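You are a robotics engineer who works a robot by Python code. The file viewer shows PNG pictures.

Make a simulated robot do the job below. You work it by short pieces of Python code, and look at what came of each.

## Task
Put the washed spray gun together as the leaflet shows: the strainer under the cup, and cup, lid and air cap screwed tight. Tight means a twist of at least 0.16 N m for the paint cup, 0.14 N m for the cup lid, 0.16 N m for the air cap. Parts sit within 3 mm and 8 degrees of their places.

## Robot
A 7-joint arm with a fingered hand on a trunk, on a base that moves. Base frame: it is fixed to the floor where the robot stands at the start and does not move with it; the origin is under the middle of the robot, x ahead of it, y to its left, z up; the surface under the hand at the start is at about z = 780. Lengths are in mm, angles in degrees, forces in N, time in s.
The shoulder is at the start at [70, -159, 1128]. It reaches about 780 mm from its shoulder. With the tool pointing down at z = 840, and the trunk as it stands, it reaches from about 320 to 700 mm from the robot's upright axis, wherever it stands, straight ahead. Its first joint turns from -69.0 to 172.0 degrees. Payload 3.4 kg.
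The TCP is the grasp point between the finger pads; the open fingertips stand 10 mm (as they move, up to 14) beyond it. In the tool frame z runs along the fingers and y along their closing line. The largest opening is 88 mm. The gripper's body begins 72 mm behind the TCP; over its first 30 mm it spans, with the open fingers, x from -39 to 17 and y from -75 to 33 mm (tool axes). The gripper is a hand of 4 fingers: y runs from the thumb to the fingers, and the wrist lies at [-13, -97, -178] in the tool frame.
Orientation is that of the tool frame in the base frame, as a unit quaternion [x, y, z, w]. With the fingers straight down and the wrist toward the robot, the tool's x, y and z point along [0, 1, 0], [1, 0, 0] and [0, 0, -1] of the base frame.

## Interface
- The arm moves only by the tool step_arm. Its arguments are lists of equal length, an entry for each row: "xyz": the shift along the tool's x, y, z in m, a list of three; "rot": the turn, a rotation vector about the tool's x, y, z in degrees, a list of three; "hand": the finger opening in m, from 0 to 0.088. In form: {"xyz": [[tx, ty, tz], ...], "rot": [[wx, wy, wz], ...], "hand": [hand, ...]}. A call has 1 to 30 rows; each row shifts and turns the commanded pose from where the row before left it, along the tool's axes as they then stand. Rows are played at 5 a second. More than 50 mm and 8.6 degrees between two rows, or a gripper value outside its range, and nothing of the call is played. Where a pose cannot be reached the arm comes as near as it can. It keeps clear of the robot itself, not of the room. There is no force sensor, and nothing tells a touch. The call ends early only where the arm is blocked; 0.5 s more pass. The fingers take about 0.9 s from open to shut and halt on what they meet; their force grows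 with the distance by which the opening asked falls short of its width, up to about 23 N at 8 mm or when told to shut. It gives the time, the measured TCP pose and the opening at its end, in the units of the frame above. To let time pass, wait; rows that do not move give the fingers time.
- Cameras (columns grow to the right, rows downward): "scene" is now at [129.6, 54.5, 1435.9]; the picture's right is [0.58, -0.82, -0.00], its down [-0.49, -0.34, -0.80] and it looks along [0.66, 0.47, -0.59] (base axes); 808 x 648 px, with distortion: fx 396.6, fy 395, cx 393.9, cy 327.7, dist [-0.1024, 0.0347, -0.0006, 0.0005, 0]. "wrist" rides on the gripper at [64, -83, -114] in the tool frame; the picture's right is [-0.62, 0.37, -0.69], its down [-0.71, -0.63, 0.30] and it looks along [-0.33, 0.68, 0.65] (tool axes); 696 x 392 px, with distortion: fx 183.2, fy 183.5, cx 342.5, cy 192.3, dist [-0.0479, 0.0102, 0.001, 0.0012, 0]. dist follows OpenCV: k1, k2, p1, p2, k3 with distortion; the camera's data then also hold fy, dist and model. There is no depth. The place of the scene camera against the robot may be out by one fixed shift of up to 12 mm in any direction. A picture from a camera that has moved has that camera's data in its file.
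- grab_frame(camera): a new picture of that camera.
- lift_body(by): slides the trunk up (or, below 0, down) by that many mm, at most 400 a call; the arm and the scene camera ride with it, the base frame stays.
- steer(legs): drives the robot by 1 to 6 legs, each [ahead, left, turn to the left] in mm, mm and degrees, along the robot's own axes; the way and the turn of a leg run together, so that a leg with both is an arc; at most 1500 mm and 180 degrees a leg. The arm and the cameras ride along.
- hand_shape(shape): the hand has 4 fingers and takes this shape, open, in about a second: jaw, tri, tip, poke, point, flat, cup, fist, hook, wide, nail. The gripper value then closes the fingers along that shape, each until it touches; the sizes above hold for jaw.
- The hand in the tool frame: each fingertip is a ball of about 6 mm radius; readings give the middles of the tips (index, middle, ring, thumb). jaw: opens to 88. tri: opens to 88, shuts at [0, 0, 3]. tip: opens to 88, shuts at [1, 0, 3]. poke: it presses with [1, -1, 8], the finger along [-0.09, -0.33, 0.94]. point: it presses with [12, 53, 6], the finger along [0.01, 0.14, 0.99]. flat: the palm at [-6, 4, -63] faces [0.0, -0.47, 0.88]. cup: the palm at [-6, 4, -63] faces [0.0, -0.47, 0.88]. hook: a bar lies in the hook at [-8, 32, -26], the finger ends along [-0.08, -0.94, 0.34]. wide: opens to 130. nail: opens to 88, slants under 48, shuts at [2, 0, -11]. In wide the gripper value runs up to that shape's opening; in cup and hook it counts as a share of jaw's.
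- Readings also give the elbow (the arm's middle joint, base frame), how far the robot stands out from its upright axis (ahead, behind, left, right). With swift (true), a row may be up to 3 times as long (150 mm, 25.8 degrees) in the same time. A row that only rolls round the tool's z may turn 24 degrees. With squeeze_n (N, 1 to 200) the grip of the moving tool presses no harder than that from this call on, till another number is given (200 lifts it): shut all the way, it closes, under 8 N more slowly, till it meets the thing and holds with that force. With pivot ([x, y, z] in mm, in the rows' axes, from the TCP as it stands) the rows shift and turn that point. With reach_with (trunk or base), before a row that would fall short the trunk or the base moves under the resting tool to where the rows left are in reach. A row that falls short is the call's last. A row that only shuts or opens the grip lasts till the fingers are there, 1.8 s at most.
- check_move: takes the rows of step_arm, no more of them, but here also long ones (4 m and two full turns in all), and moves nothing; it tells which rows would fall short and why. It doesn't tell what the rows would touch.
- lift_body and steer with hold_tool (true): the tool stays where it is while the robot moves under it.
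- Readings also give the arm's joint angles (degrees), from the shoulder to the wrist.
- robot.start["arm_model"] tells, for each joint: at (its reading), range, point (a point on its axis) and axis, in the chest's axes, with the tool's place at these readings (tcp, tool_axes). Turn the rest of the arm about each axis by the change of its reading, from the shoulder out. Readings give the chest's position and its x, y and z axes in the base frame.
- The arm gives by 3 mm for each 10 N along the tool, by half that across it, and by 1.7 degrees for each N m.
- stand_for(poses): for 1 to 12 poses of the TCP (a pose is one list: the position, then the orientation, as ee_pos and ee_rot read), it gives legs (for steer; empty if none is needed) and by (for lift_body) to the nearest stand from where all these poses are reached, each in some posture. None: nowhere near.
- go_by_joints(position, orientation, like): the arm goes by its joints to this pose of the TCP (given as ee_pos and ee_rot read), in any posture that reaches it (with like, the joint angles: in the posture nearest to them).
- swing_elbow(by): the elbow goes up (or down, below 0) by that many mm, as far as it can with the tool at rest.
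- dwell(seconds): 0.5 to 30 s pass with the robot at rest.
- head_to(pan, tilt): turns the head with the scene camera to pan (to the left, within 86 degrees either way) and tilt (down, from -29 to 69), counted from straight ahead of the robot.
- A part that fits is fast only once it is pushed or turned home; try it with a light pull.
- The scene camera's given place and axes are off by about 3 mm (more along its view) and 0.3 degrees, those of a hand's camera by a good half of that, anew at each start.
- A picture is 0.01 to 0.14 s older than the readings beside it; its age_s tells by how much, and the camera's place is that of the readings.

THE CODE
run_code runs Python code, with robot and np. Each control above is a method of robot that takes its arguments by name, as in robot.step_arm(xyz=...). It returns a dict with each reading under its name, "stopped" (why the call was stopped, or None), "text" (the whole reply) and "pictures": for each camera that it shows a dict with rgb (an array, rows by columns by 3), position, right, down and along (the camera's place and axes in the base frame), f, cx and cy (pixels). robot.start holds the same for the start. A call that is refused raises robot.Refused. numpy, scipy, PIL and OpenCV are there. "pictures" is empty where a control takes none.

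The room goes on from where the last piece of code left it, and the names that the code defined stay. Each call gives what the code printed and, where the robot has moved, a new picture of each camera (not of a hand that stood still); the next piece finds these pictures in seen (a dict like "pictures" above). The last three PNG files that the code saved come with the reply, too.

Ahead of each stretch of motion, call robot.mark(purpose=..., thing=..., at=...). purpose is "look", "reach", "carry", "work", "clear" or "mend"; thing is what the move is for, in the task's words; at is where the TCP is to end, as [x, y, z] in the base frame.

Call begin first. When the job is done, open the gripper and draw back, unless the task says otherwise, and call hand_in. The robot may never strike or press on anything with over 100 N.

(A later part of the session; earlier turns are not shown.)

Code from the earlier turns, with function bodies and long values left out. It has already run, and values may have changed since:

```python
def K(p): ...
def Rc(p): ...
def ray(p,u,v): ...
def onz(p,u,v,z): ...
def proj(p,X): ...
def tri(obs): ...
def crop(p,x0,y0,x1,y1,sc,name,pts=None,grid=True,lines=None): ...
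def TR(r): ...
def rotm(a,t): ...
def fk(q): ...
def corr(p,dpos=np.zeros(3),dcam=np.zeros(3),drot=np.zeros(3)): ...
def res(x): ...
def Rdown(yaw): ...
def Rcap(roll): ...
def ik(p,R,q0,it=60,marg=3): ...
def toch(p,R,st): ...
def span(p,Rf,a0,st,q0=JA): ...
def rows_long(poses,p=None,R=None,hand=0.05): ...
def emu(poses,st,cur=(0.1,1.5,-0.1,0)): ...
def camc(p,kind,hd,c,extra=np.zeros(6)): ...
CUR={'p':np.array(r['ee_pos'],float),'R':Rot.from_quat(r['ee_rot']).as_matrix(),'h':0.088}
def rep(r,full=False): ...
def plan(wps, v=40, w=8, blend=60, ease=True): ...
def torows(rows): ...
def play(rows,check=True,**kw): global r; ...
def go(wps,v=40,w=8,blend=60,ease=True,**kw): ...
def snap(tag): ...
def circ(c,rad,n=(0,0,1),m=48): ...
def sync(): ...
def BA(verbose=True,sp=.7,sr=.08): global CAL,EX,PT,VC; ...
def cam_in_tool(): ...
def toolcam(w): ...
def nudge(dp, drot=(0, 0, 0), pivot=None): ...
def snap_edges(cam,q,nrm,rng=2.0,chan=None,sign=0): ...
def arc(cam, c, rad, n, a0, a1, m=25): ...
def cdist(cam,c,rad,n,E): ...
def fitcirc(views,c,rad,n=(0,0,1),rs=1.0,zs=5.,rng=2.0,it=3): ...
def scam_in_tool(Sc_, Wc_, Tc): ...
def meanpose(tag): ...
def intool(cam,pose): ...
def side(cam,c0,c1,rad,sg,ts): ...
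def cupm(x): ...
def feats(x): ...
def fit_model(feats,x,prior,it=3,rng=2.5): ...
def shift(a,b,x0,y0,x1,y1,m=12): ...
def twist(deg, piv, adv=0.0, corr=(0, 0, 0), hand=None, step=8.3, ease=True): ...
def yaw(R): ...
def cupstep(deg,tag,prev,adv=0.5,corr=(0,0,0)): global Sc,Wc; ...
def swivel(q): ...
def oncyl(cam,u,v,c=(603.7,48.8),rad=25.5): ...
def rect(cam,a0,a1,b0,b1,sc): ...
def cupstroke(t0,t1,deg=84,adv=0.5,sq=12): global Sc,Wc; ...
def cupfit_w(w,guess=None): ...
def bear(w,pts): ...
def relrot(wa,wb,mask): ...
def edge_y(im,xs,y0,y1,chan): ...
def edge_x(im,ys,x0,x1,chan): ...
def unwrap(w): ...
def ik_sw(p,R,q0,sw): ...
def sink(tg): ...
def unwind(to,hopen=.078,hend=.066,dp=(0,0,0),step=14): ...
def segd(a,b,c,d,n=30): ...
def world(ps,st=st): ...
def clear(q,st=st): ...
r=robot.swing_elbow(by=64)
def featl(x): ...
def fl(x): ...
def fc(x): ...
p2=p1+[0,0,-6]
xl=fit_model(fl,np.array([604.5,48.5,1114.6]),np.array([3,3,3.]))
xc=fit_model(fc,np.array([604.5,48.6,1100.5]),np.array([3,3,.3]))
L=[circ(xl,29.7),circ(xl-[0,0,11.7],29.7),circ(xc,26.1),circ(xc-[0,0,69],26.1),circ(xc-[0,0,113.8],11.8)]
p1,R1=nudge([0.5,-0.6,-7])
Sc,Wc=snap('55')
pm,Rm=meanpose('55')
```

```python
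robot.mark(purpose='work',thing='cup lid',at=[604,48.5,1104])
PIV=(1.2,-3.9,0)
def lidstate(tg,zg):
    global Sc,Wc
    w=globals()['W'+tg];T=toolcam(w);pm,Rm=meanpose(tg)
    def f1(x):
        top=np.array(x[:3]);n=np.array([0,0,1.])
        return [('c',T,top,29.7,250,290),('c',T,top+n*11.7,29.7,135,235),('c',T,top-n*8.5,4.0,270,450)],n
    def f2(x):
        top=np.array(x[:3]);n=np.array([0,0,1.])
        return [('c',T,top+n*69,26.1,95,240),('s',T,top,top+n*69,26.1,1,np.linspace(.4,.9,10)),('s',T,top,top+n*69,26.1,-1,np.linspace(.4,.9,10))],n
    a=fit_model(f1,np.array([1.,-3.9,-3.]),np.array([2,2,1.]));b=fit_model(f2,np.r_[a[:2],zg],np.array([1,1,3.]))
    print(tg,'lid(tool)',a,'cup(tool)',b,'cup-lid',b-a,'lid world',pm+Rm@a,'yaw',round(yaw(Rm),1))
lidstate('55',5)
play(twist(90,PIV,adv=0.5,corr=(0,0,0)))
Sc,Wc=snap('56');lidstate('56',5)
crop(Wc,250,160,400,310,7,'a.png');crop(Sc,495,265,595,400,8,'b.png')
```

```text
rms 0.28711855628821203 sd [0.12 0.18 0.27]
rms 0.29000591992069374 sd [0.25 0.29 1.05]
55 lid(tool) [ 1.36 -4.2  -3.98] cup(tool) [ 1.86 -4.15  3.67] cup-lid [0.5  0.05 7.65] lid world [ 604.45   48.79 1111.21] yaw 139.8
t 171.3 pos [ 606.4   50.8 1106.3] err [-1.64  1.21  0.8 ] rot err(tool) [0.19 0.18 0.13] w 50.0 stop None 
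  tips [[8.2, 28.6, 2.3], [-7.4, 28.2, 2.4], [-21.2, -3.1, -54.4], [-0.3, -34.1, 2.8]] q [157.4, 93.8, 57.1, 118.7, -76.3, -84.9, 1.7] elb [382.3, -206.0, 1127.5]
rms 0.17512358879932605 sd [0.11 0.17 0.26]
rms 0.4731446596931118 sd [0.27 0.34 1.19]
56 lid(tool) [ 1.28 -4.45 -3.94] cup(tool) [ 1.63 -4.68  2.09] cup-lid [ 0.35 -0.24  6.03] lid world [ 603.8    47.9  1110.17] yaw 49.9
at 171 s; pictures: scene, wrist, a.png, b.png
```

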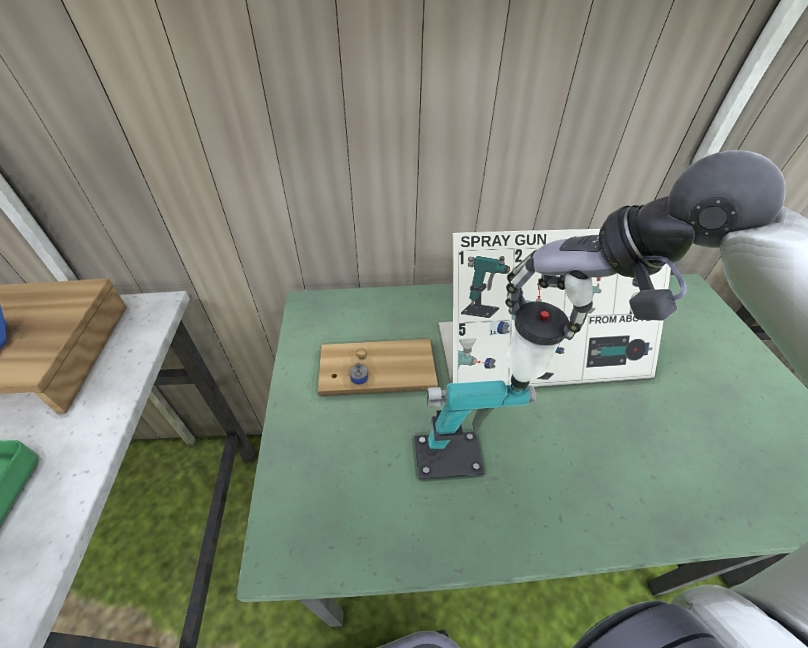

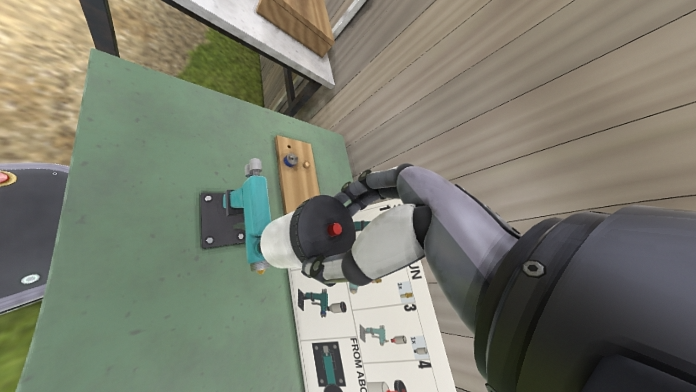

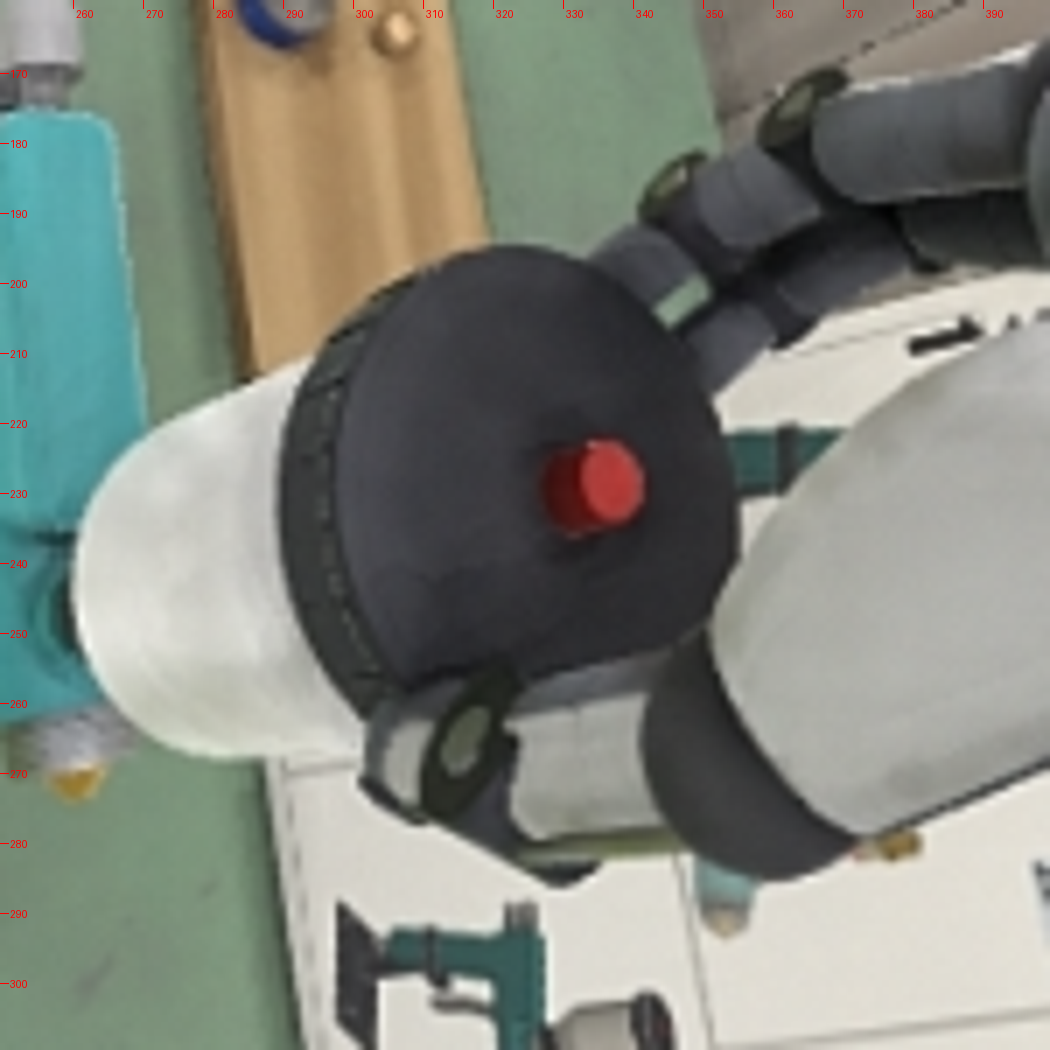

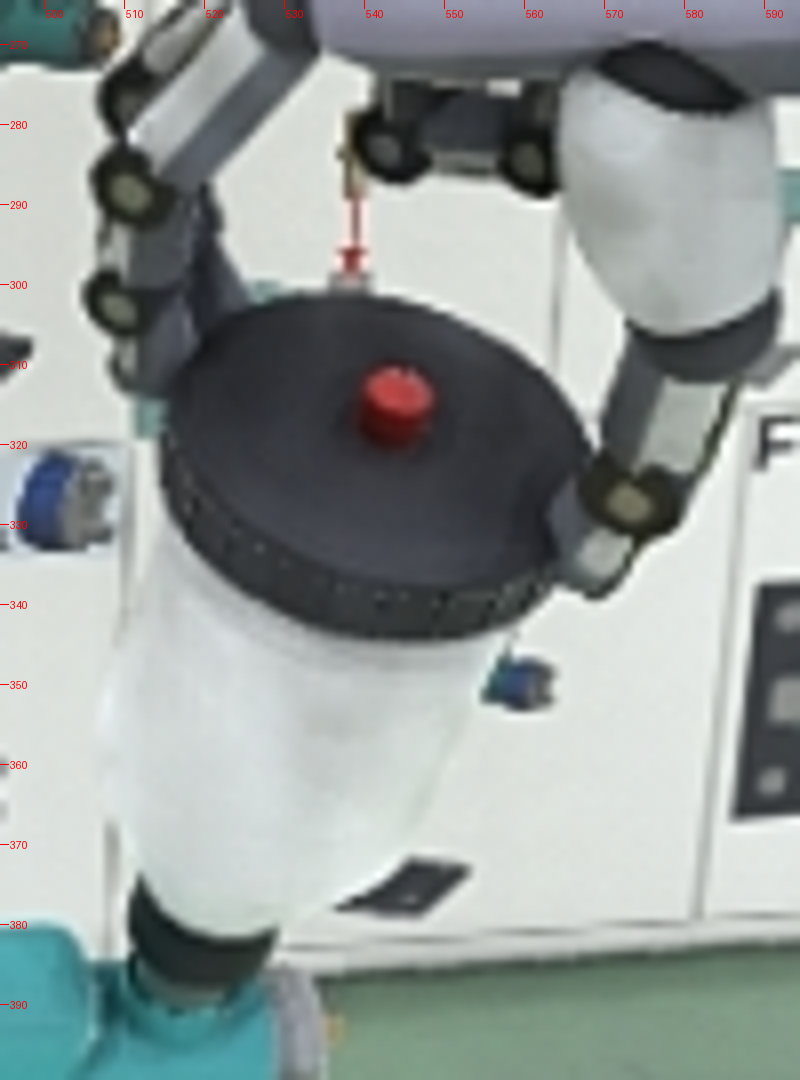

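```python
def lidsink(tg):
    im=globals()['S'+tg]['rgb'];a=edge_y(im,range(543,551),340,351,(1,1,1));b=edge_y(im,range(518,522),376,385,(1,1,1));return round(a-b,2)
def tight():
    t=r['fingertips'];return (t[0][0]+t[1][0])/2-t[3][0]
print([lidsink(t) for t in('54','55','56')])
play(twist(80,PIV,adv=0.8));Sc,Wc=snap('57');print(lidsink('57'),tight())
if tight()<3:
    play(twist(75,PIV,adv=0.6));Sc,Wc=snap('58');print(lidsink('58'),tight());lidstate('58',2)
crop(Wc,250,160,400,310,7,'a.png');crop(Sc,495,265,595,400,8,'b.png')
```

```text
[np.float64(-35.92), np.float64(-35.2), np.float64(-35.14)]
t 174.0 pos [ 605.3   44.8 1106.1] err [-2.09  0.42  1.4 ] rot err(tool) [-0.02  0.26  0.16] w 50.0 stop None 
  tips [[8.2, 28.6, 2.3], [-7.4, 28.2, 2.4], [-21.2, -3.1, -54.4], [-0.3, -34.1, 2.8]] q [145.8, 77.2, 64.7, 129.1, -100.8, -110.8, 92.3] elb [417.1, -175.4, 1192.9]
-35.12 0.6999999999999995
t 176.5 pos [ 602.2   45.3 1104. ] err [-0.25  1.38 -0.1 ] rot err(tool) [ 0.13  0.1  -0.07] w 49.6 stop None 
  tips [[6.4, 28.6, 2.4], [-7.4, 28.2, 2.9], [-21.2, -3.1, -54.4], [-0.3, -34.1, 2.8]] q [158.3, 42.7, 29.8, 104.8, -61.9, -113.9, 157.2] elb [425.5, -77.1, 1316.5]
-33.79 -0.2
rms 0.1425090400130639 sd [0.11 0.17 0.27]
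rms 0.43483354642484184 sd [0.25 0.28 1.03]
58 lid(tool) [ 1.06 -4.51 -4.41] cup(tool) [ 1.18 -4.6   1.27] cup-lid [ 0.12 -0.09  5.68] lid world [ 604.09   49.77 1108.68] yaw -105.0
at 177 s; pictures: scene, wrist, a.png, b.png
```

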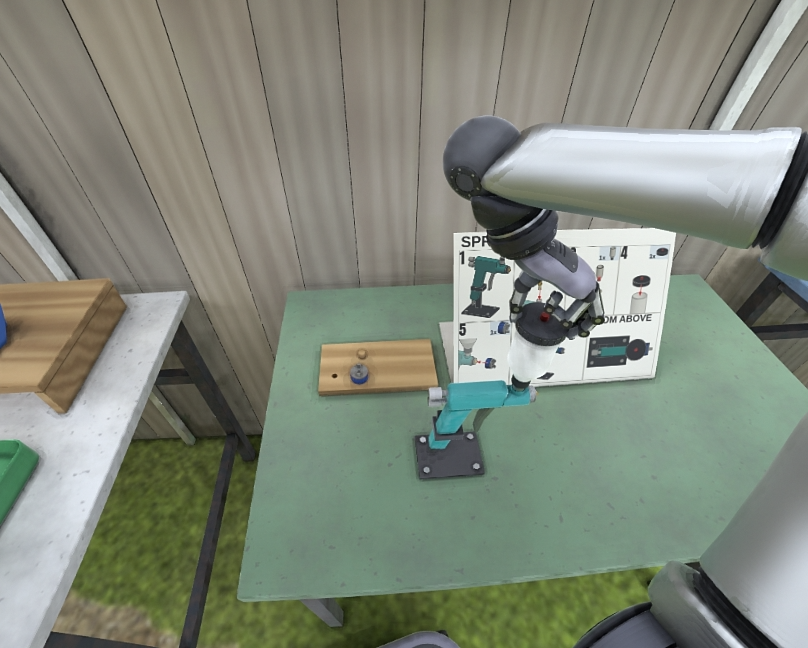

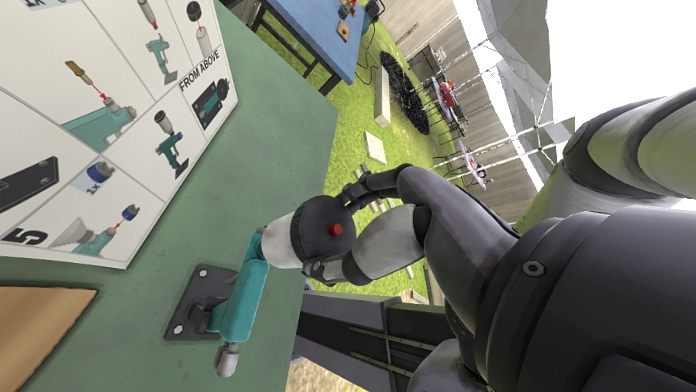

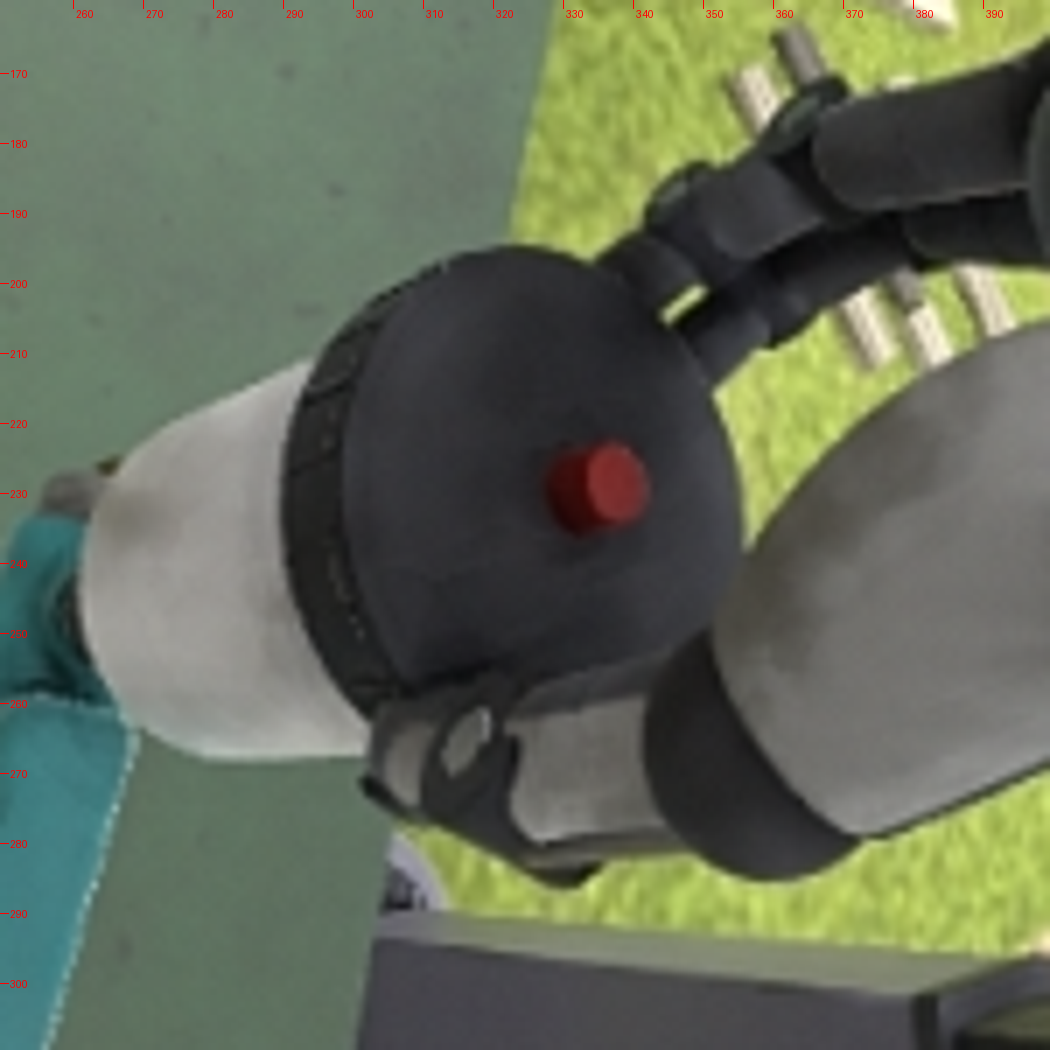

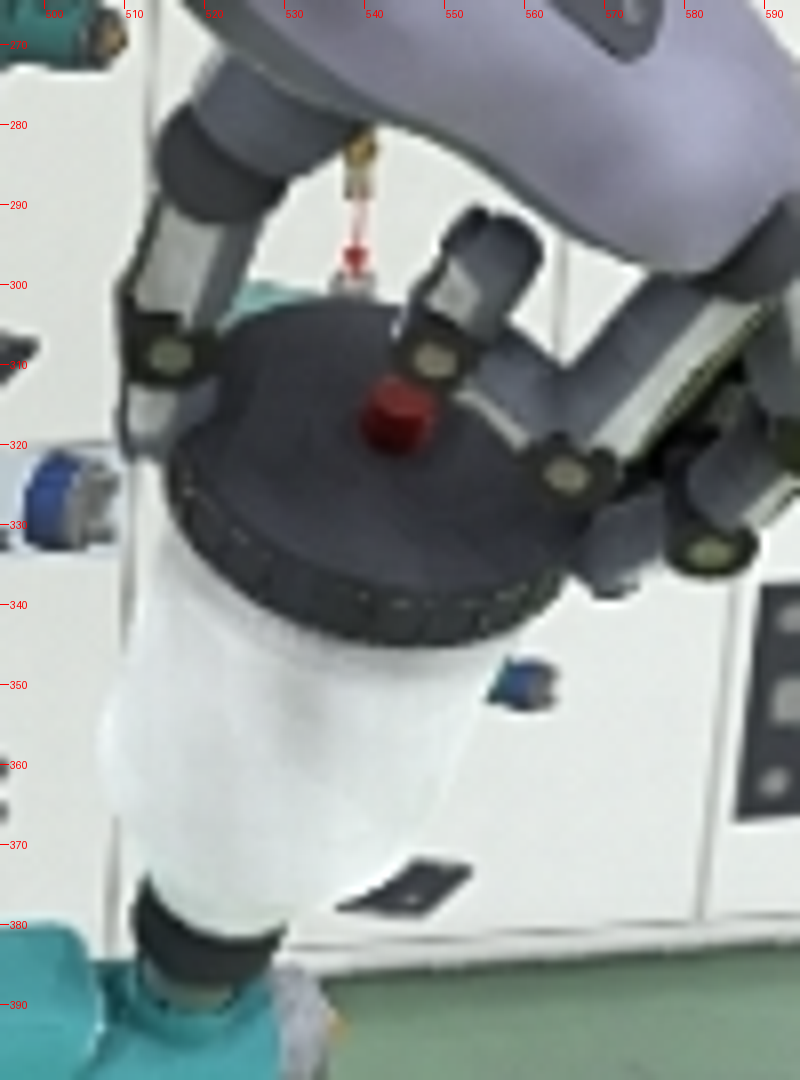

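```python
robot.mark(purpose='reach',thing='cup lid',at=[604,48.7,1104])
def unwind(to,p1,hopen,hend,step=14):
    y0=yaw(CUR['R']);d=(to-y0)%360;n=int(np.ceil(d/step))+1;w=np.array([min(1,(k+1)*.5,(n-k)*.4) for k in range(n)]);f=np.cumsum(w)/w.sum()
    rows=[(CUR['p'],CUR['R'],hopen-.004)]+[(np.array(p1),Rdown(y0+d*k),hopen if i<n-3 else hend) for i,k in enumerate(f)]
    return play(rows)
unwind(135,(604.5,47.9,1104.5),.085,.074)
Sc,Wc=snap('59');pm,Rm=meanpose('59');print(pm,lidsink('59'),swivel(np.array(r['joint angles'])))
crop(Wc,250,160,400,310,7,'a.png');crop(Sc,495,265,595,400,8,'b.png')
```

```text
t 182.0 pos [ 603.3   48.4 1103.2] err [-1.2  0.5 -1.3] rot err(tool) [-0.11 -0.04  0.08] w 77.3 stop None 
  tips [[6.6, 39.5, 4.7], [-6.8, 41.5, 2.9], [-21.2, -5.8, -47.2], [0.0, -41.5, 3.8]] q [137.3, 71.2, 59.2, 89.2, -37.6, -106.2, -87.1] elb [440.0, -156.0, 1202.7]
[ 603.4    48.57 1103.07] -34.83 (np.float64(-90.28634430028801), array([ 435., -159., 1201.]))
at 182 s; pictures: scene, wrist, a.png, b.png
```

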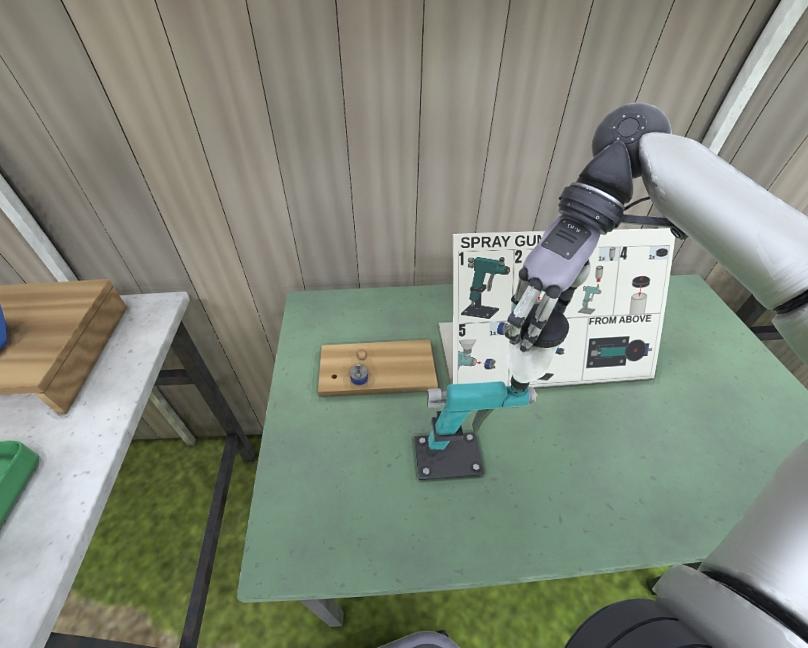

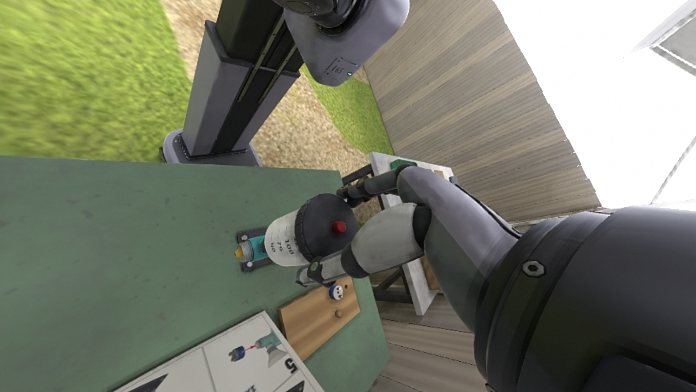

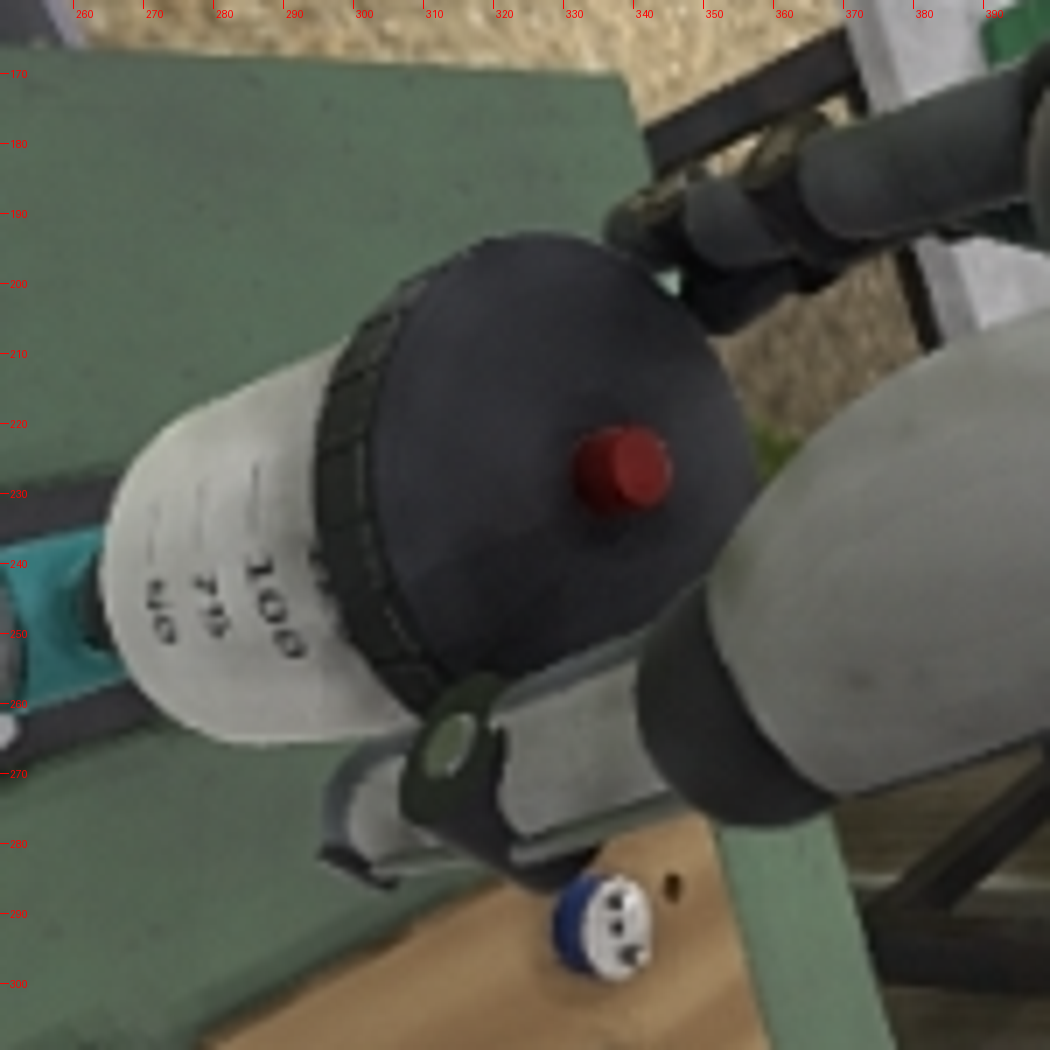

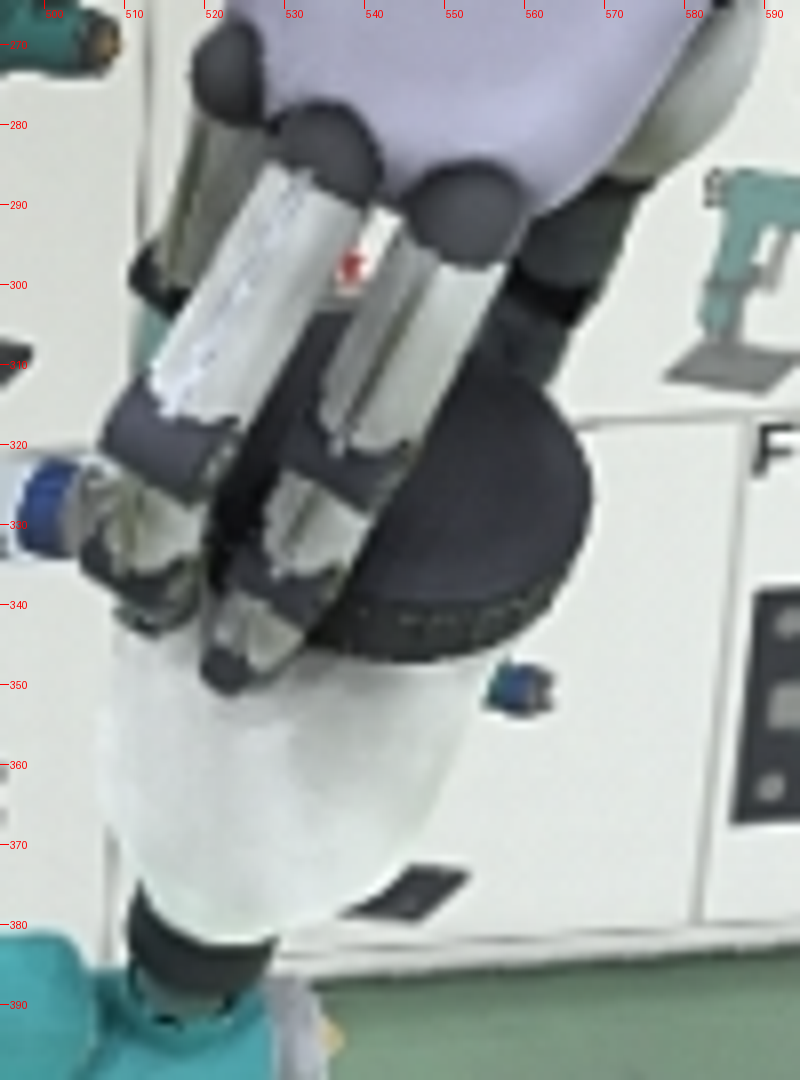

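```python
robot.mark(purpose='work',thing='cup lid',at=[604,48.7,1103])
PIV=(0,0,0)
def gripturn(deg,dp=(0,0,0),adv=0.6,sq=12):
    p1=CUR['p']+dp;C0=dict(CUR);CUR['p']=p1
    rows=[(p1,CUR['R'],0.)]+twist(deg,PIV,adv=adv,hand=0.);CUR.update(C0);return play(rows,squeeze_n=sq)
gripturn(80,(0,0,1.5));Sc,Wc=snap('60');print(lidsink('60'),tight())
for tg in ('61','62'):
    if tight()<3:
        play(twist(80,PIV,adv=0.6));Sc,Wc=snap(tg);print(lidsink(tg),tight(),yaw(CUR['R']))
crop(Wc,250,160,400,310,7,'a.png');crop(Sc,495,265,595,400,8,'b.png')
```

```text
t 184.9 pos [ 605.2   48.3 1104.1] err [ 0.7  0.4 -1.3] rot err(tool) [-0.18 -0.18  0.06] w 58.7 stop None 
  tips [[7.1, 36.3, 5.3], [-7.0, 31.9, 2.9], [-21.3, -4.3, -54.5], [1.5, -33.2, 2.8]] q [151.4, 94.8, 62.5, 118.4, -73.7, -84.5, -4.1] elb [377.9, -205.7, 1125.3]
-34.55 -1.4500000000000002
t 187.5 pos [ 602.8   48.5 1103.7] err [-1.7  0.6 -1.1] rot err(tool) [-0.37  0.58 -0.09] w 58.9 stop None 
  tips [[7.1, 36.3, 5.3], [-7.4, 33.0, 2.5], [-21.3, -4.3, -54.5], [1.5, -33.2, 2.8]] q [149.3, 78.8, 61.8, 131.1, -100.9, -108.0, 88.1] elb [413.8, -182.0, 1187.4]
-34.2 -1.6500000000000004 -24.99999999999999
t 190.0 pos [ 603.2   49.4 1103.3] err [-1.3  1.5 -0.9] rot err(tool) [ 0.14  0.21 -0.07] w 59.2 stop None 
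  tips [[7.1, 36.3, 5.3], [-7.4, 33.0, 2.5], [-21.3, -4.3, -54.5], [1.5, -33.2, 2.8]] q [156.6, 43.0, 31.5, 104.4, -62.3, -114.1, 157.9] elb [427.8, -80.2, 1314.4]
-33.41 -1.6500000000000004 -105.0
at 190 s; pictures: scene, wrist, a.png, b.png
```

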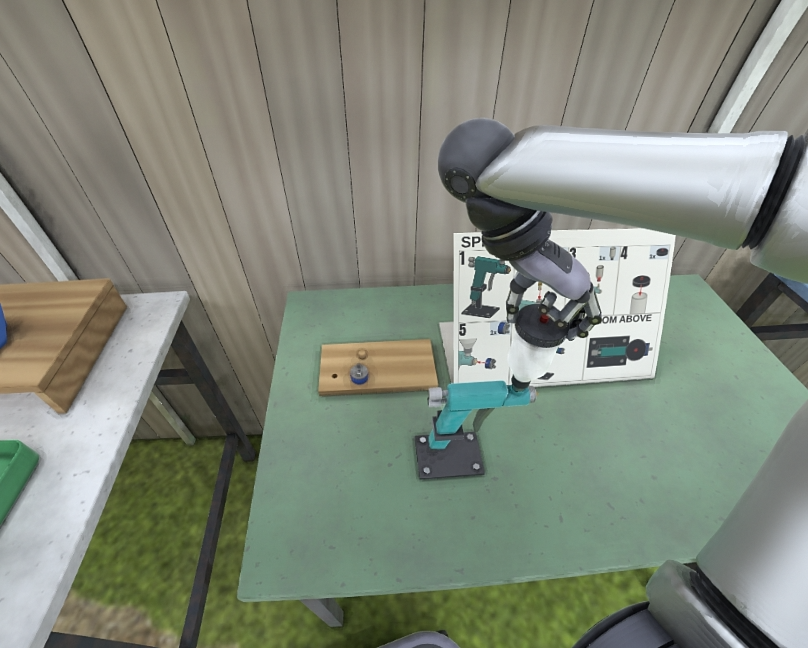

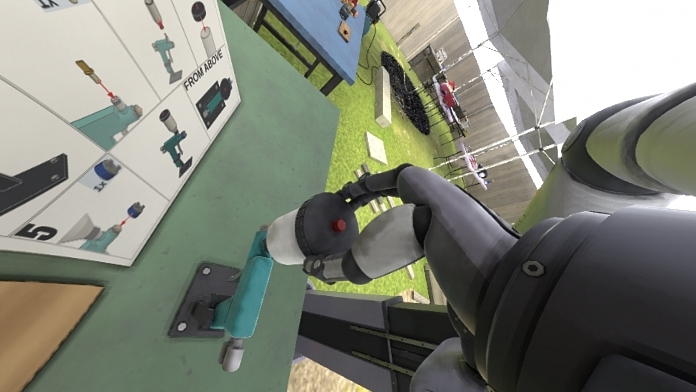

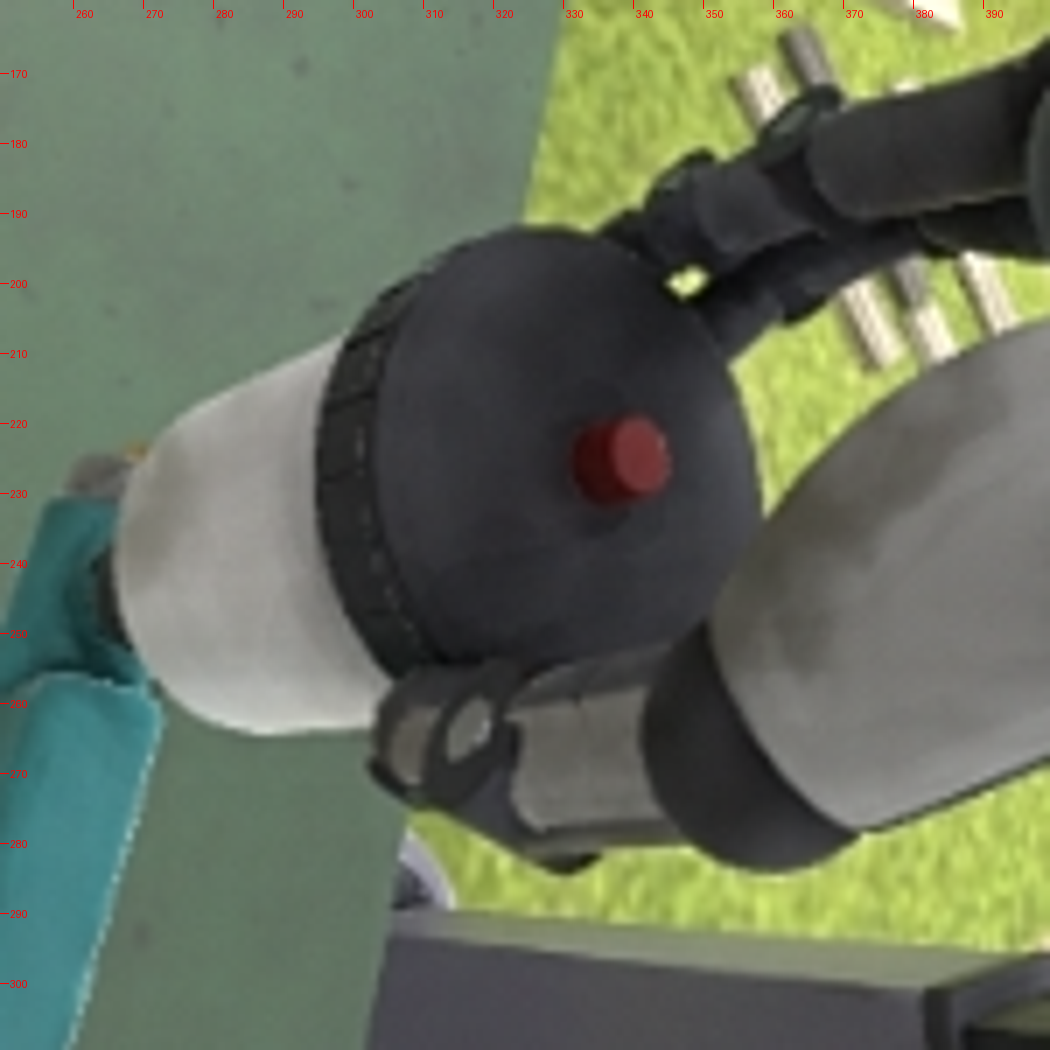

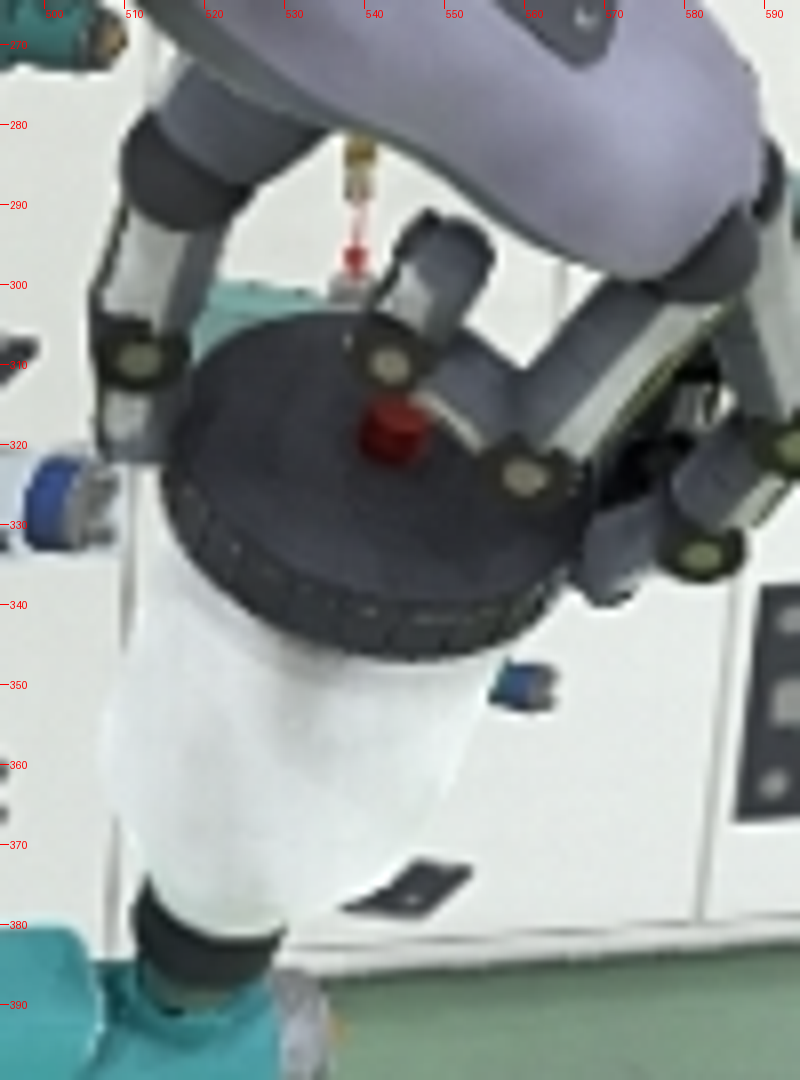

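```python
robot.mark(purpose='reach',thing='cup lid',at=[604,48.7,1103])
unwind(135,(604.5,47.9,1104.3),.085,.074)
Sc,Wc=snap('63');print(lidsink('63'),swivel(np.array(r['joint angles'])))
robot.mark(purpose='work',thing='cup lid',at=[604,48.7,1102])
gripturn(80,(0,0,0));Sc,Wc=snap('64');print(lidsink('64'),tight());last='64'
for tg in ('65','66'):
    if tight()<2.5:
        play(twist(80,PIV,adv=0.6));Sc,Wc=snap(tg);print(lidsink(tg),tight(),yaw(CUR['R']));last=tg
crop(Wc,250,160,400,310,7,'a.png');crop(Sc,495,265,595,400,8,'b.png')
```

```text
t 195.5 pos [ 603.4   49.  1101.7] err [-1.1  1.1 -2.6] rot err(tool) [-0.32 -0.13  0.23] w 74.7 stop None 
  tips [[7.2, 42.6, 3.4], [-6.7, 43.0, 3.1], [-20.8, -5.8, -46.6], [-0.4, -43.4, 2.9]] q [140.7, 70.3, 54.9, 88.8, -36.3, -105.7, -88.0] elb [437.8, -156.1, 1201.2]
-33.22 (np.float64(-88.52488514336764), array([ 434., -158., 1207.]))
t 199.0 pos [ 603.5   49.3 1101.2] err [-1.   1.4 -2.5] rot err(tool) [ 0.07 -0.14 -0.34] w 54.7 stop None 
  tips [[8.8, 31.9, 4.4], [-6.9, 32.4, 3.4], [-21.3, -3.6, -55.2], [-2.3, -34.3, 2.9]] q [156.3, 94.4, 57.9, 118.0, -73.5, -85.0, -4.4] elb [378.4, -203.7, 1119.8]
-33.21 3.25
at 199 s; pictures: scene, wrist, a.png, b.png
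```

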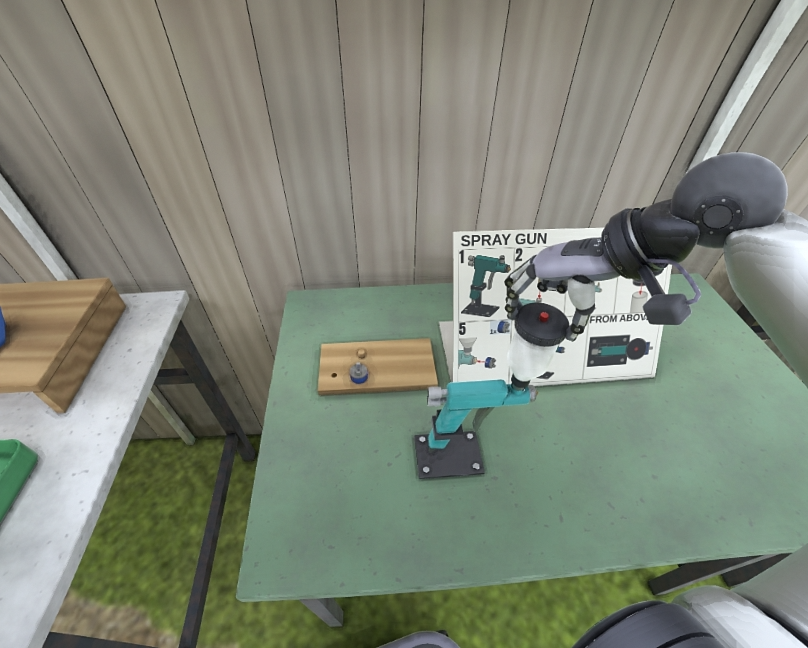

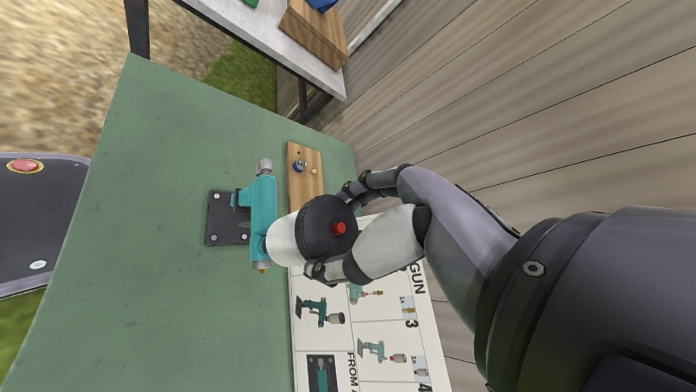

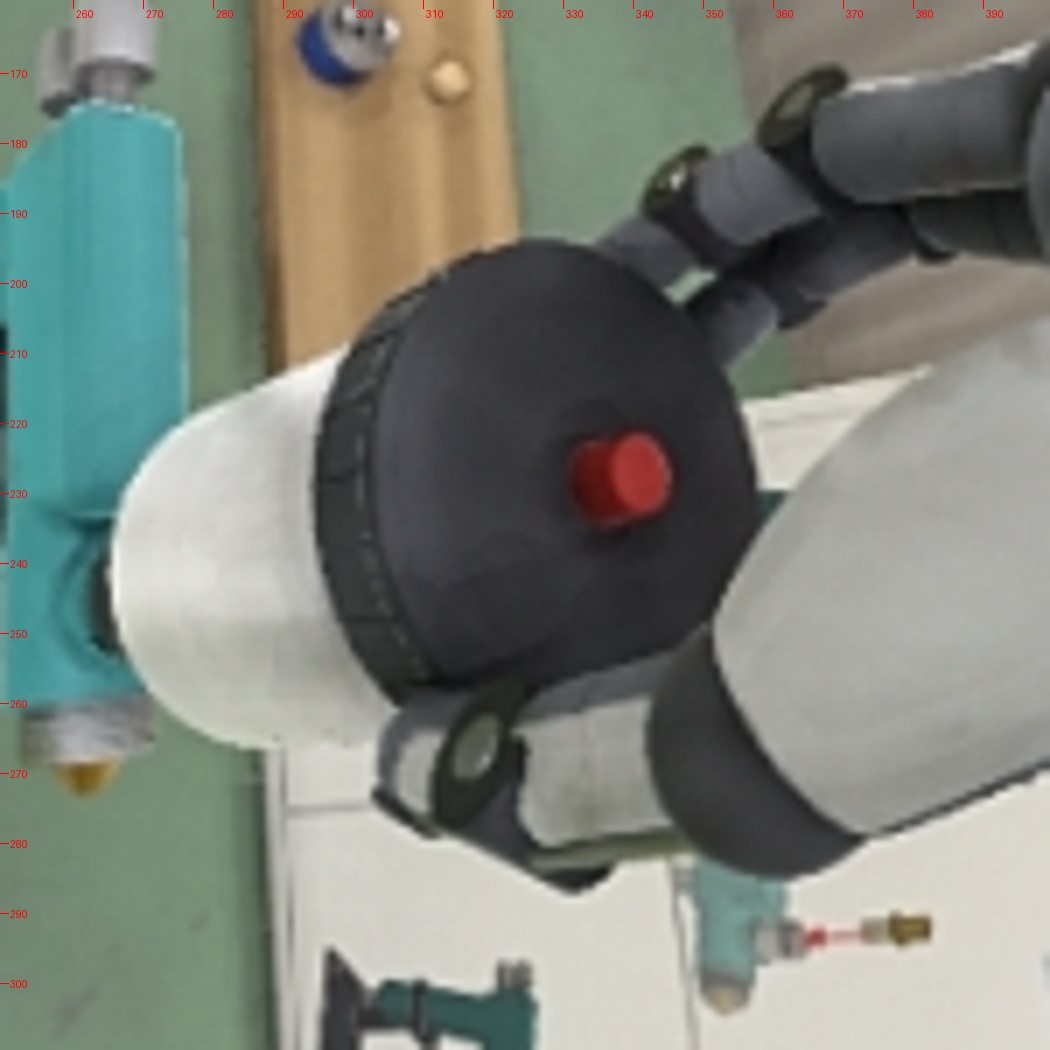

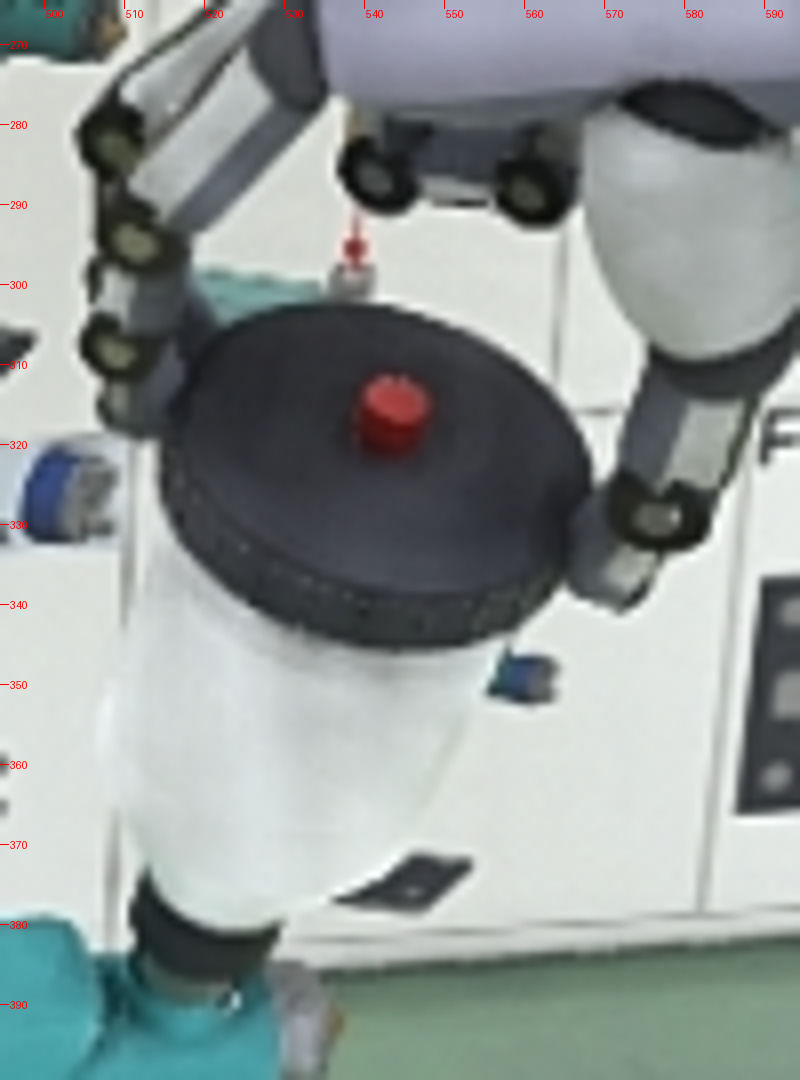

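```python
robot.mark(purpose='work',thing='cup lid',at=[604,48,1103])
play(twist(30,(0,0,0),adv=0.1,hand=0.),squeeze_n=12)
print(tight())
Sc,Wc=snap('67');print(lidsink('67'))
crop(Sc,470,290,620,420,6,'a.png')
```

```text
t 200.5 pos [ 603.5   50.5 1100.3] err [-1.   2.6 -3.3] rot err(tool) [-0.13  0.22 -0.83] w 51.8 stop None 
  tips [[9.4, 30.5, 3.2], [-6.9, 32.4, 3.4], [-21.4, -3.1, -56.5], [-3.6, -34.4, 2.0]] q [156.2, 94.5, 60.1, 127.5, -90.0, -89.2, 30.1] elb [380.0, -204.6, 1123.3]
4.85
-32.67
at 201 s; pictures: scene, wrist, a.png
```

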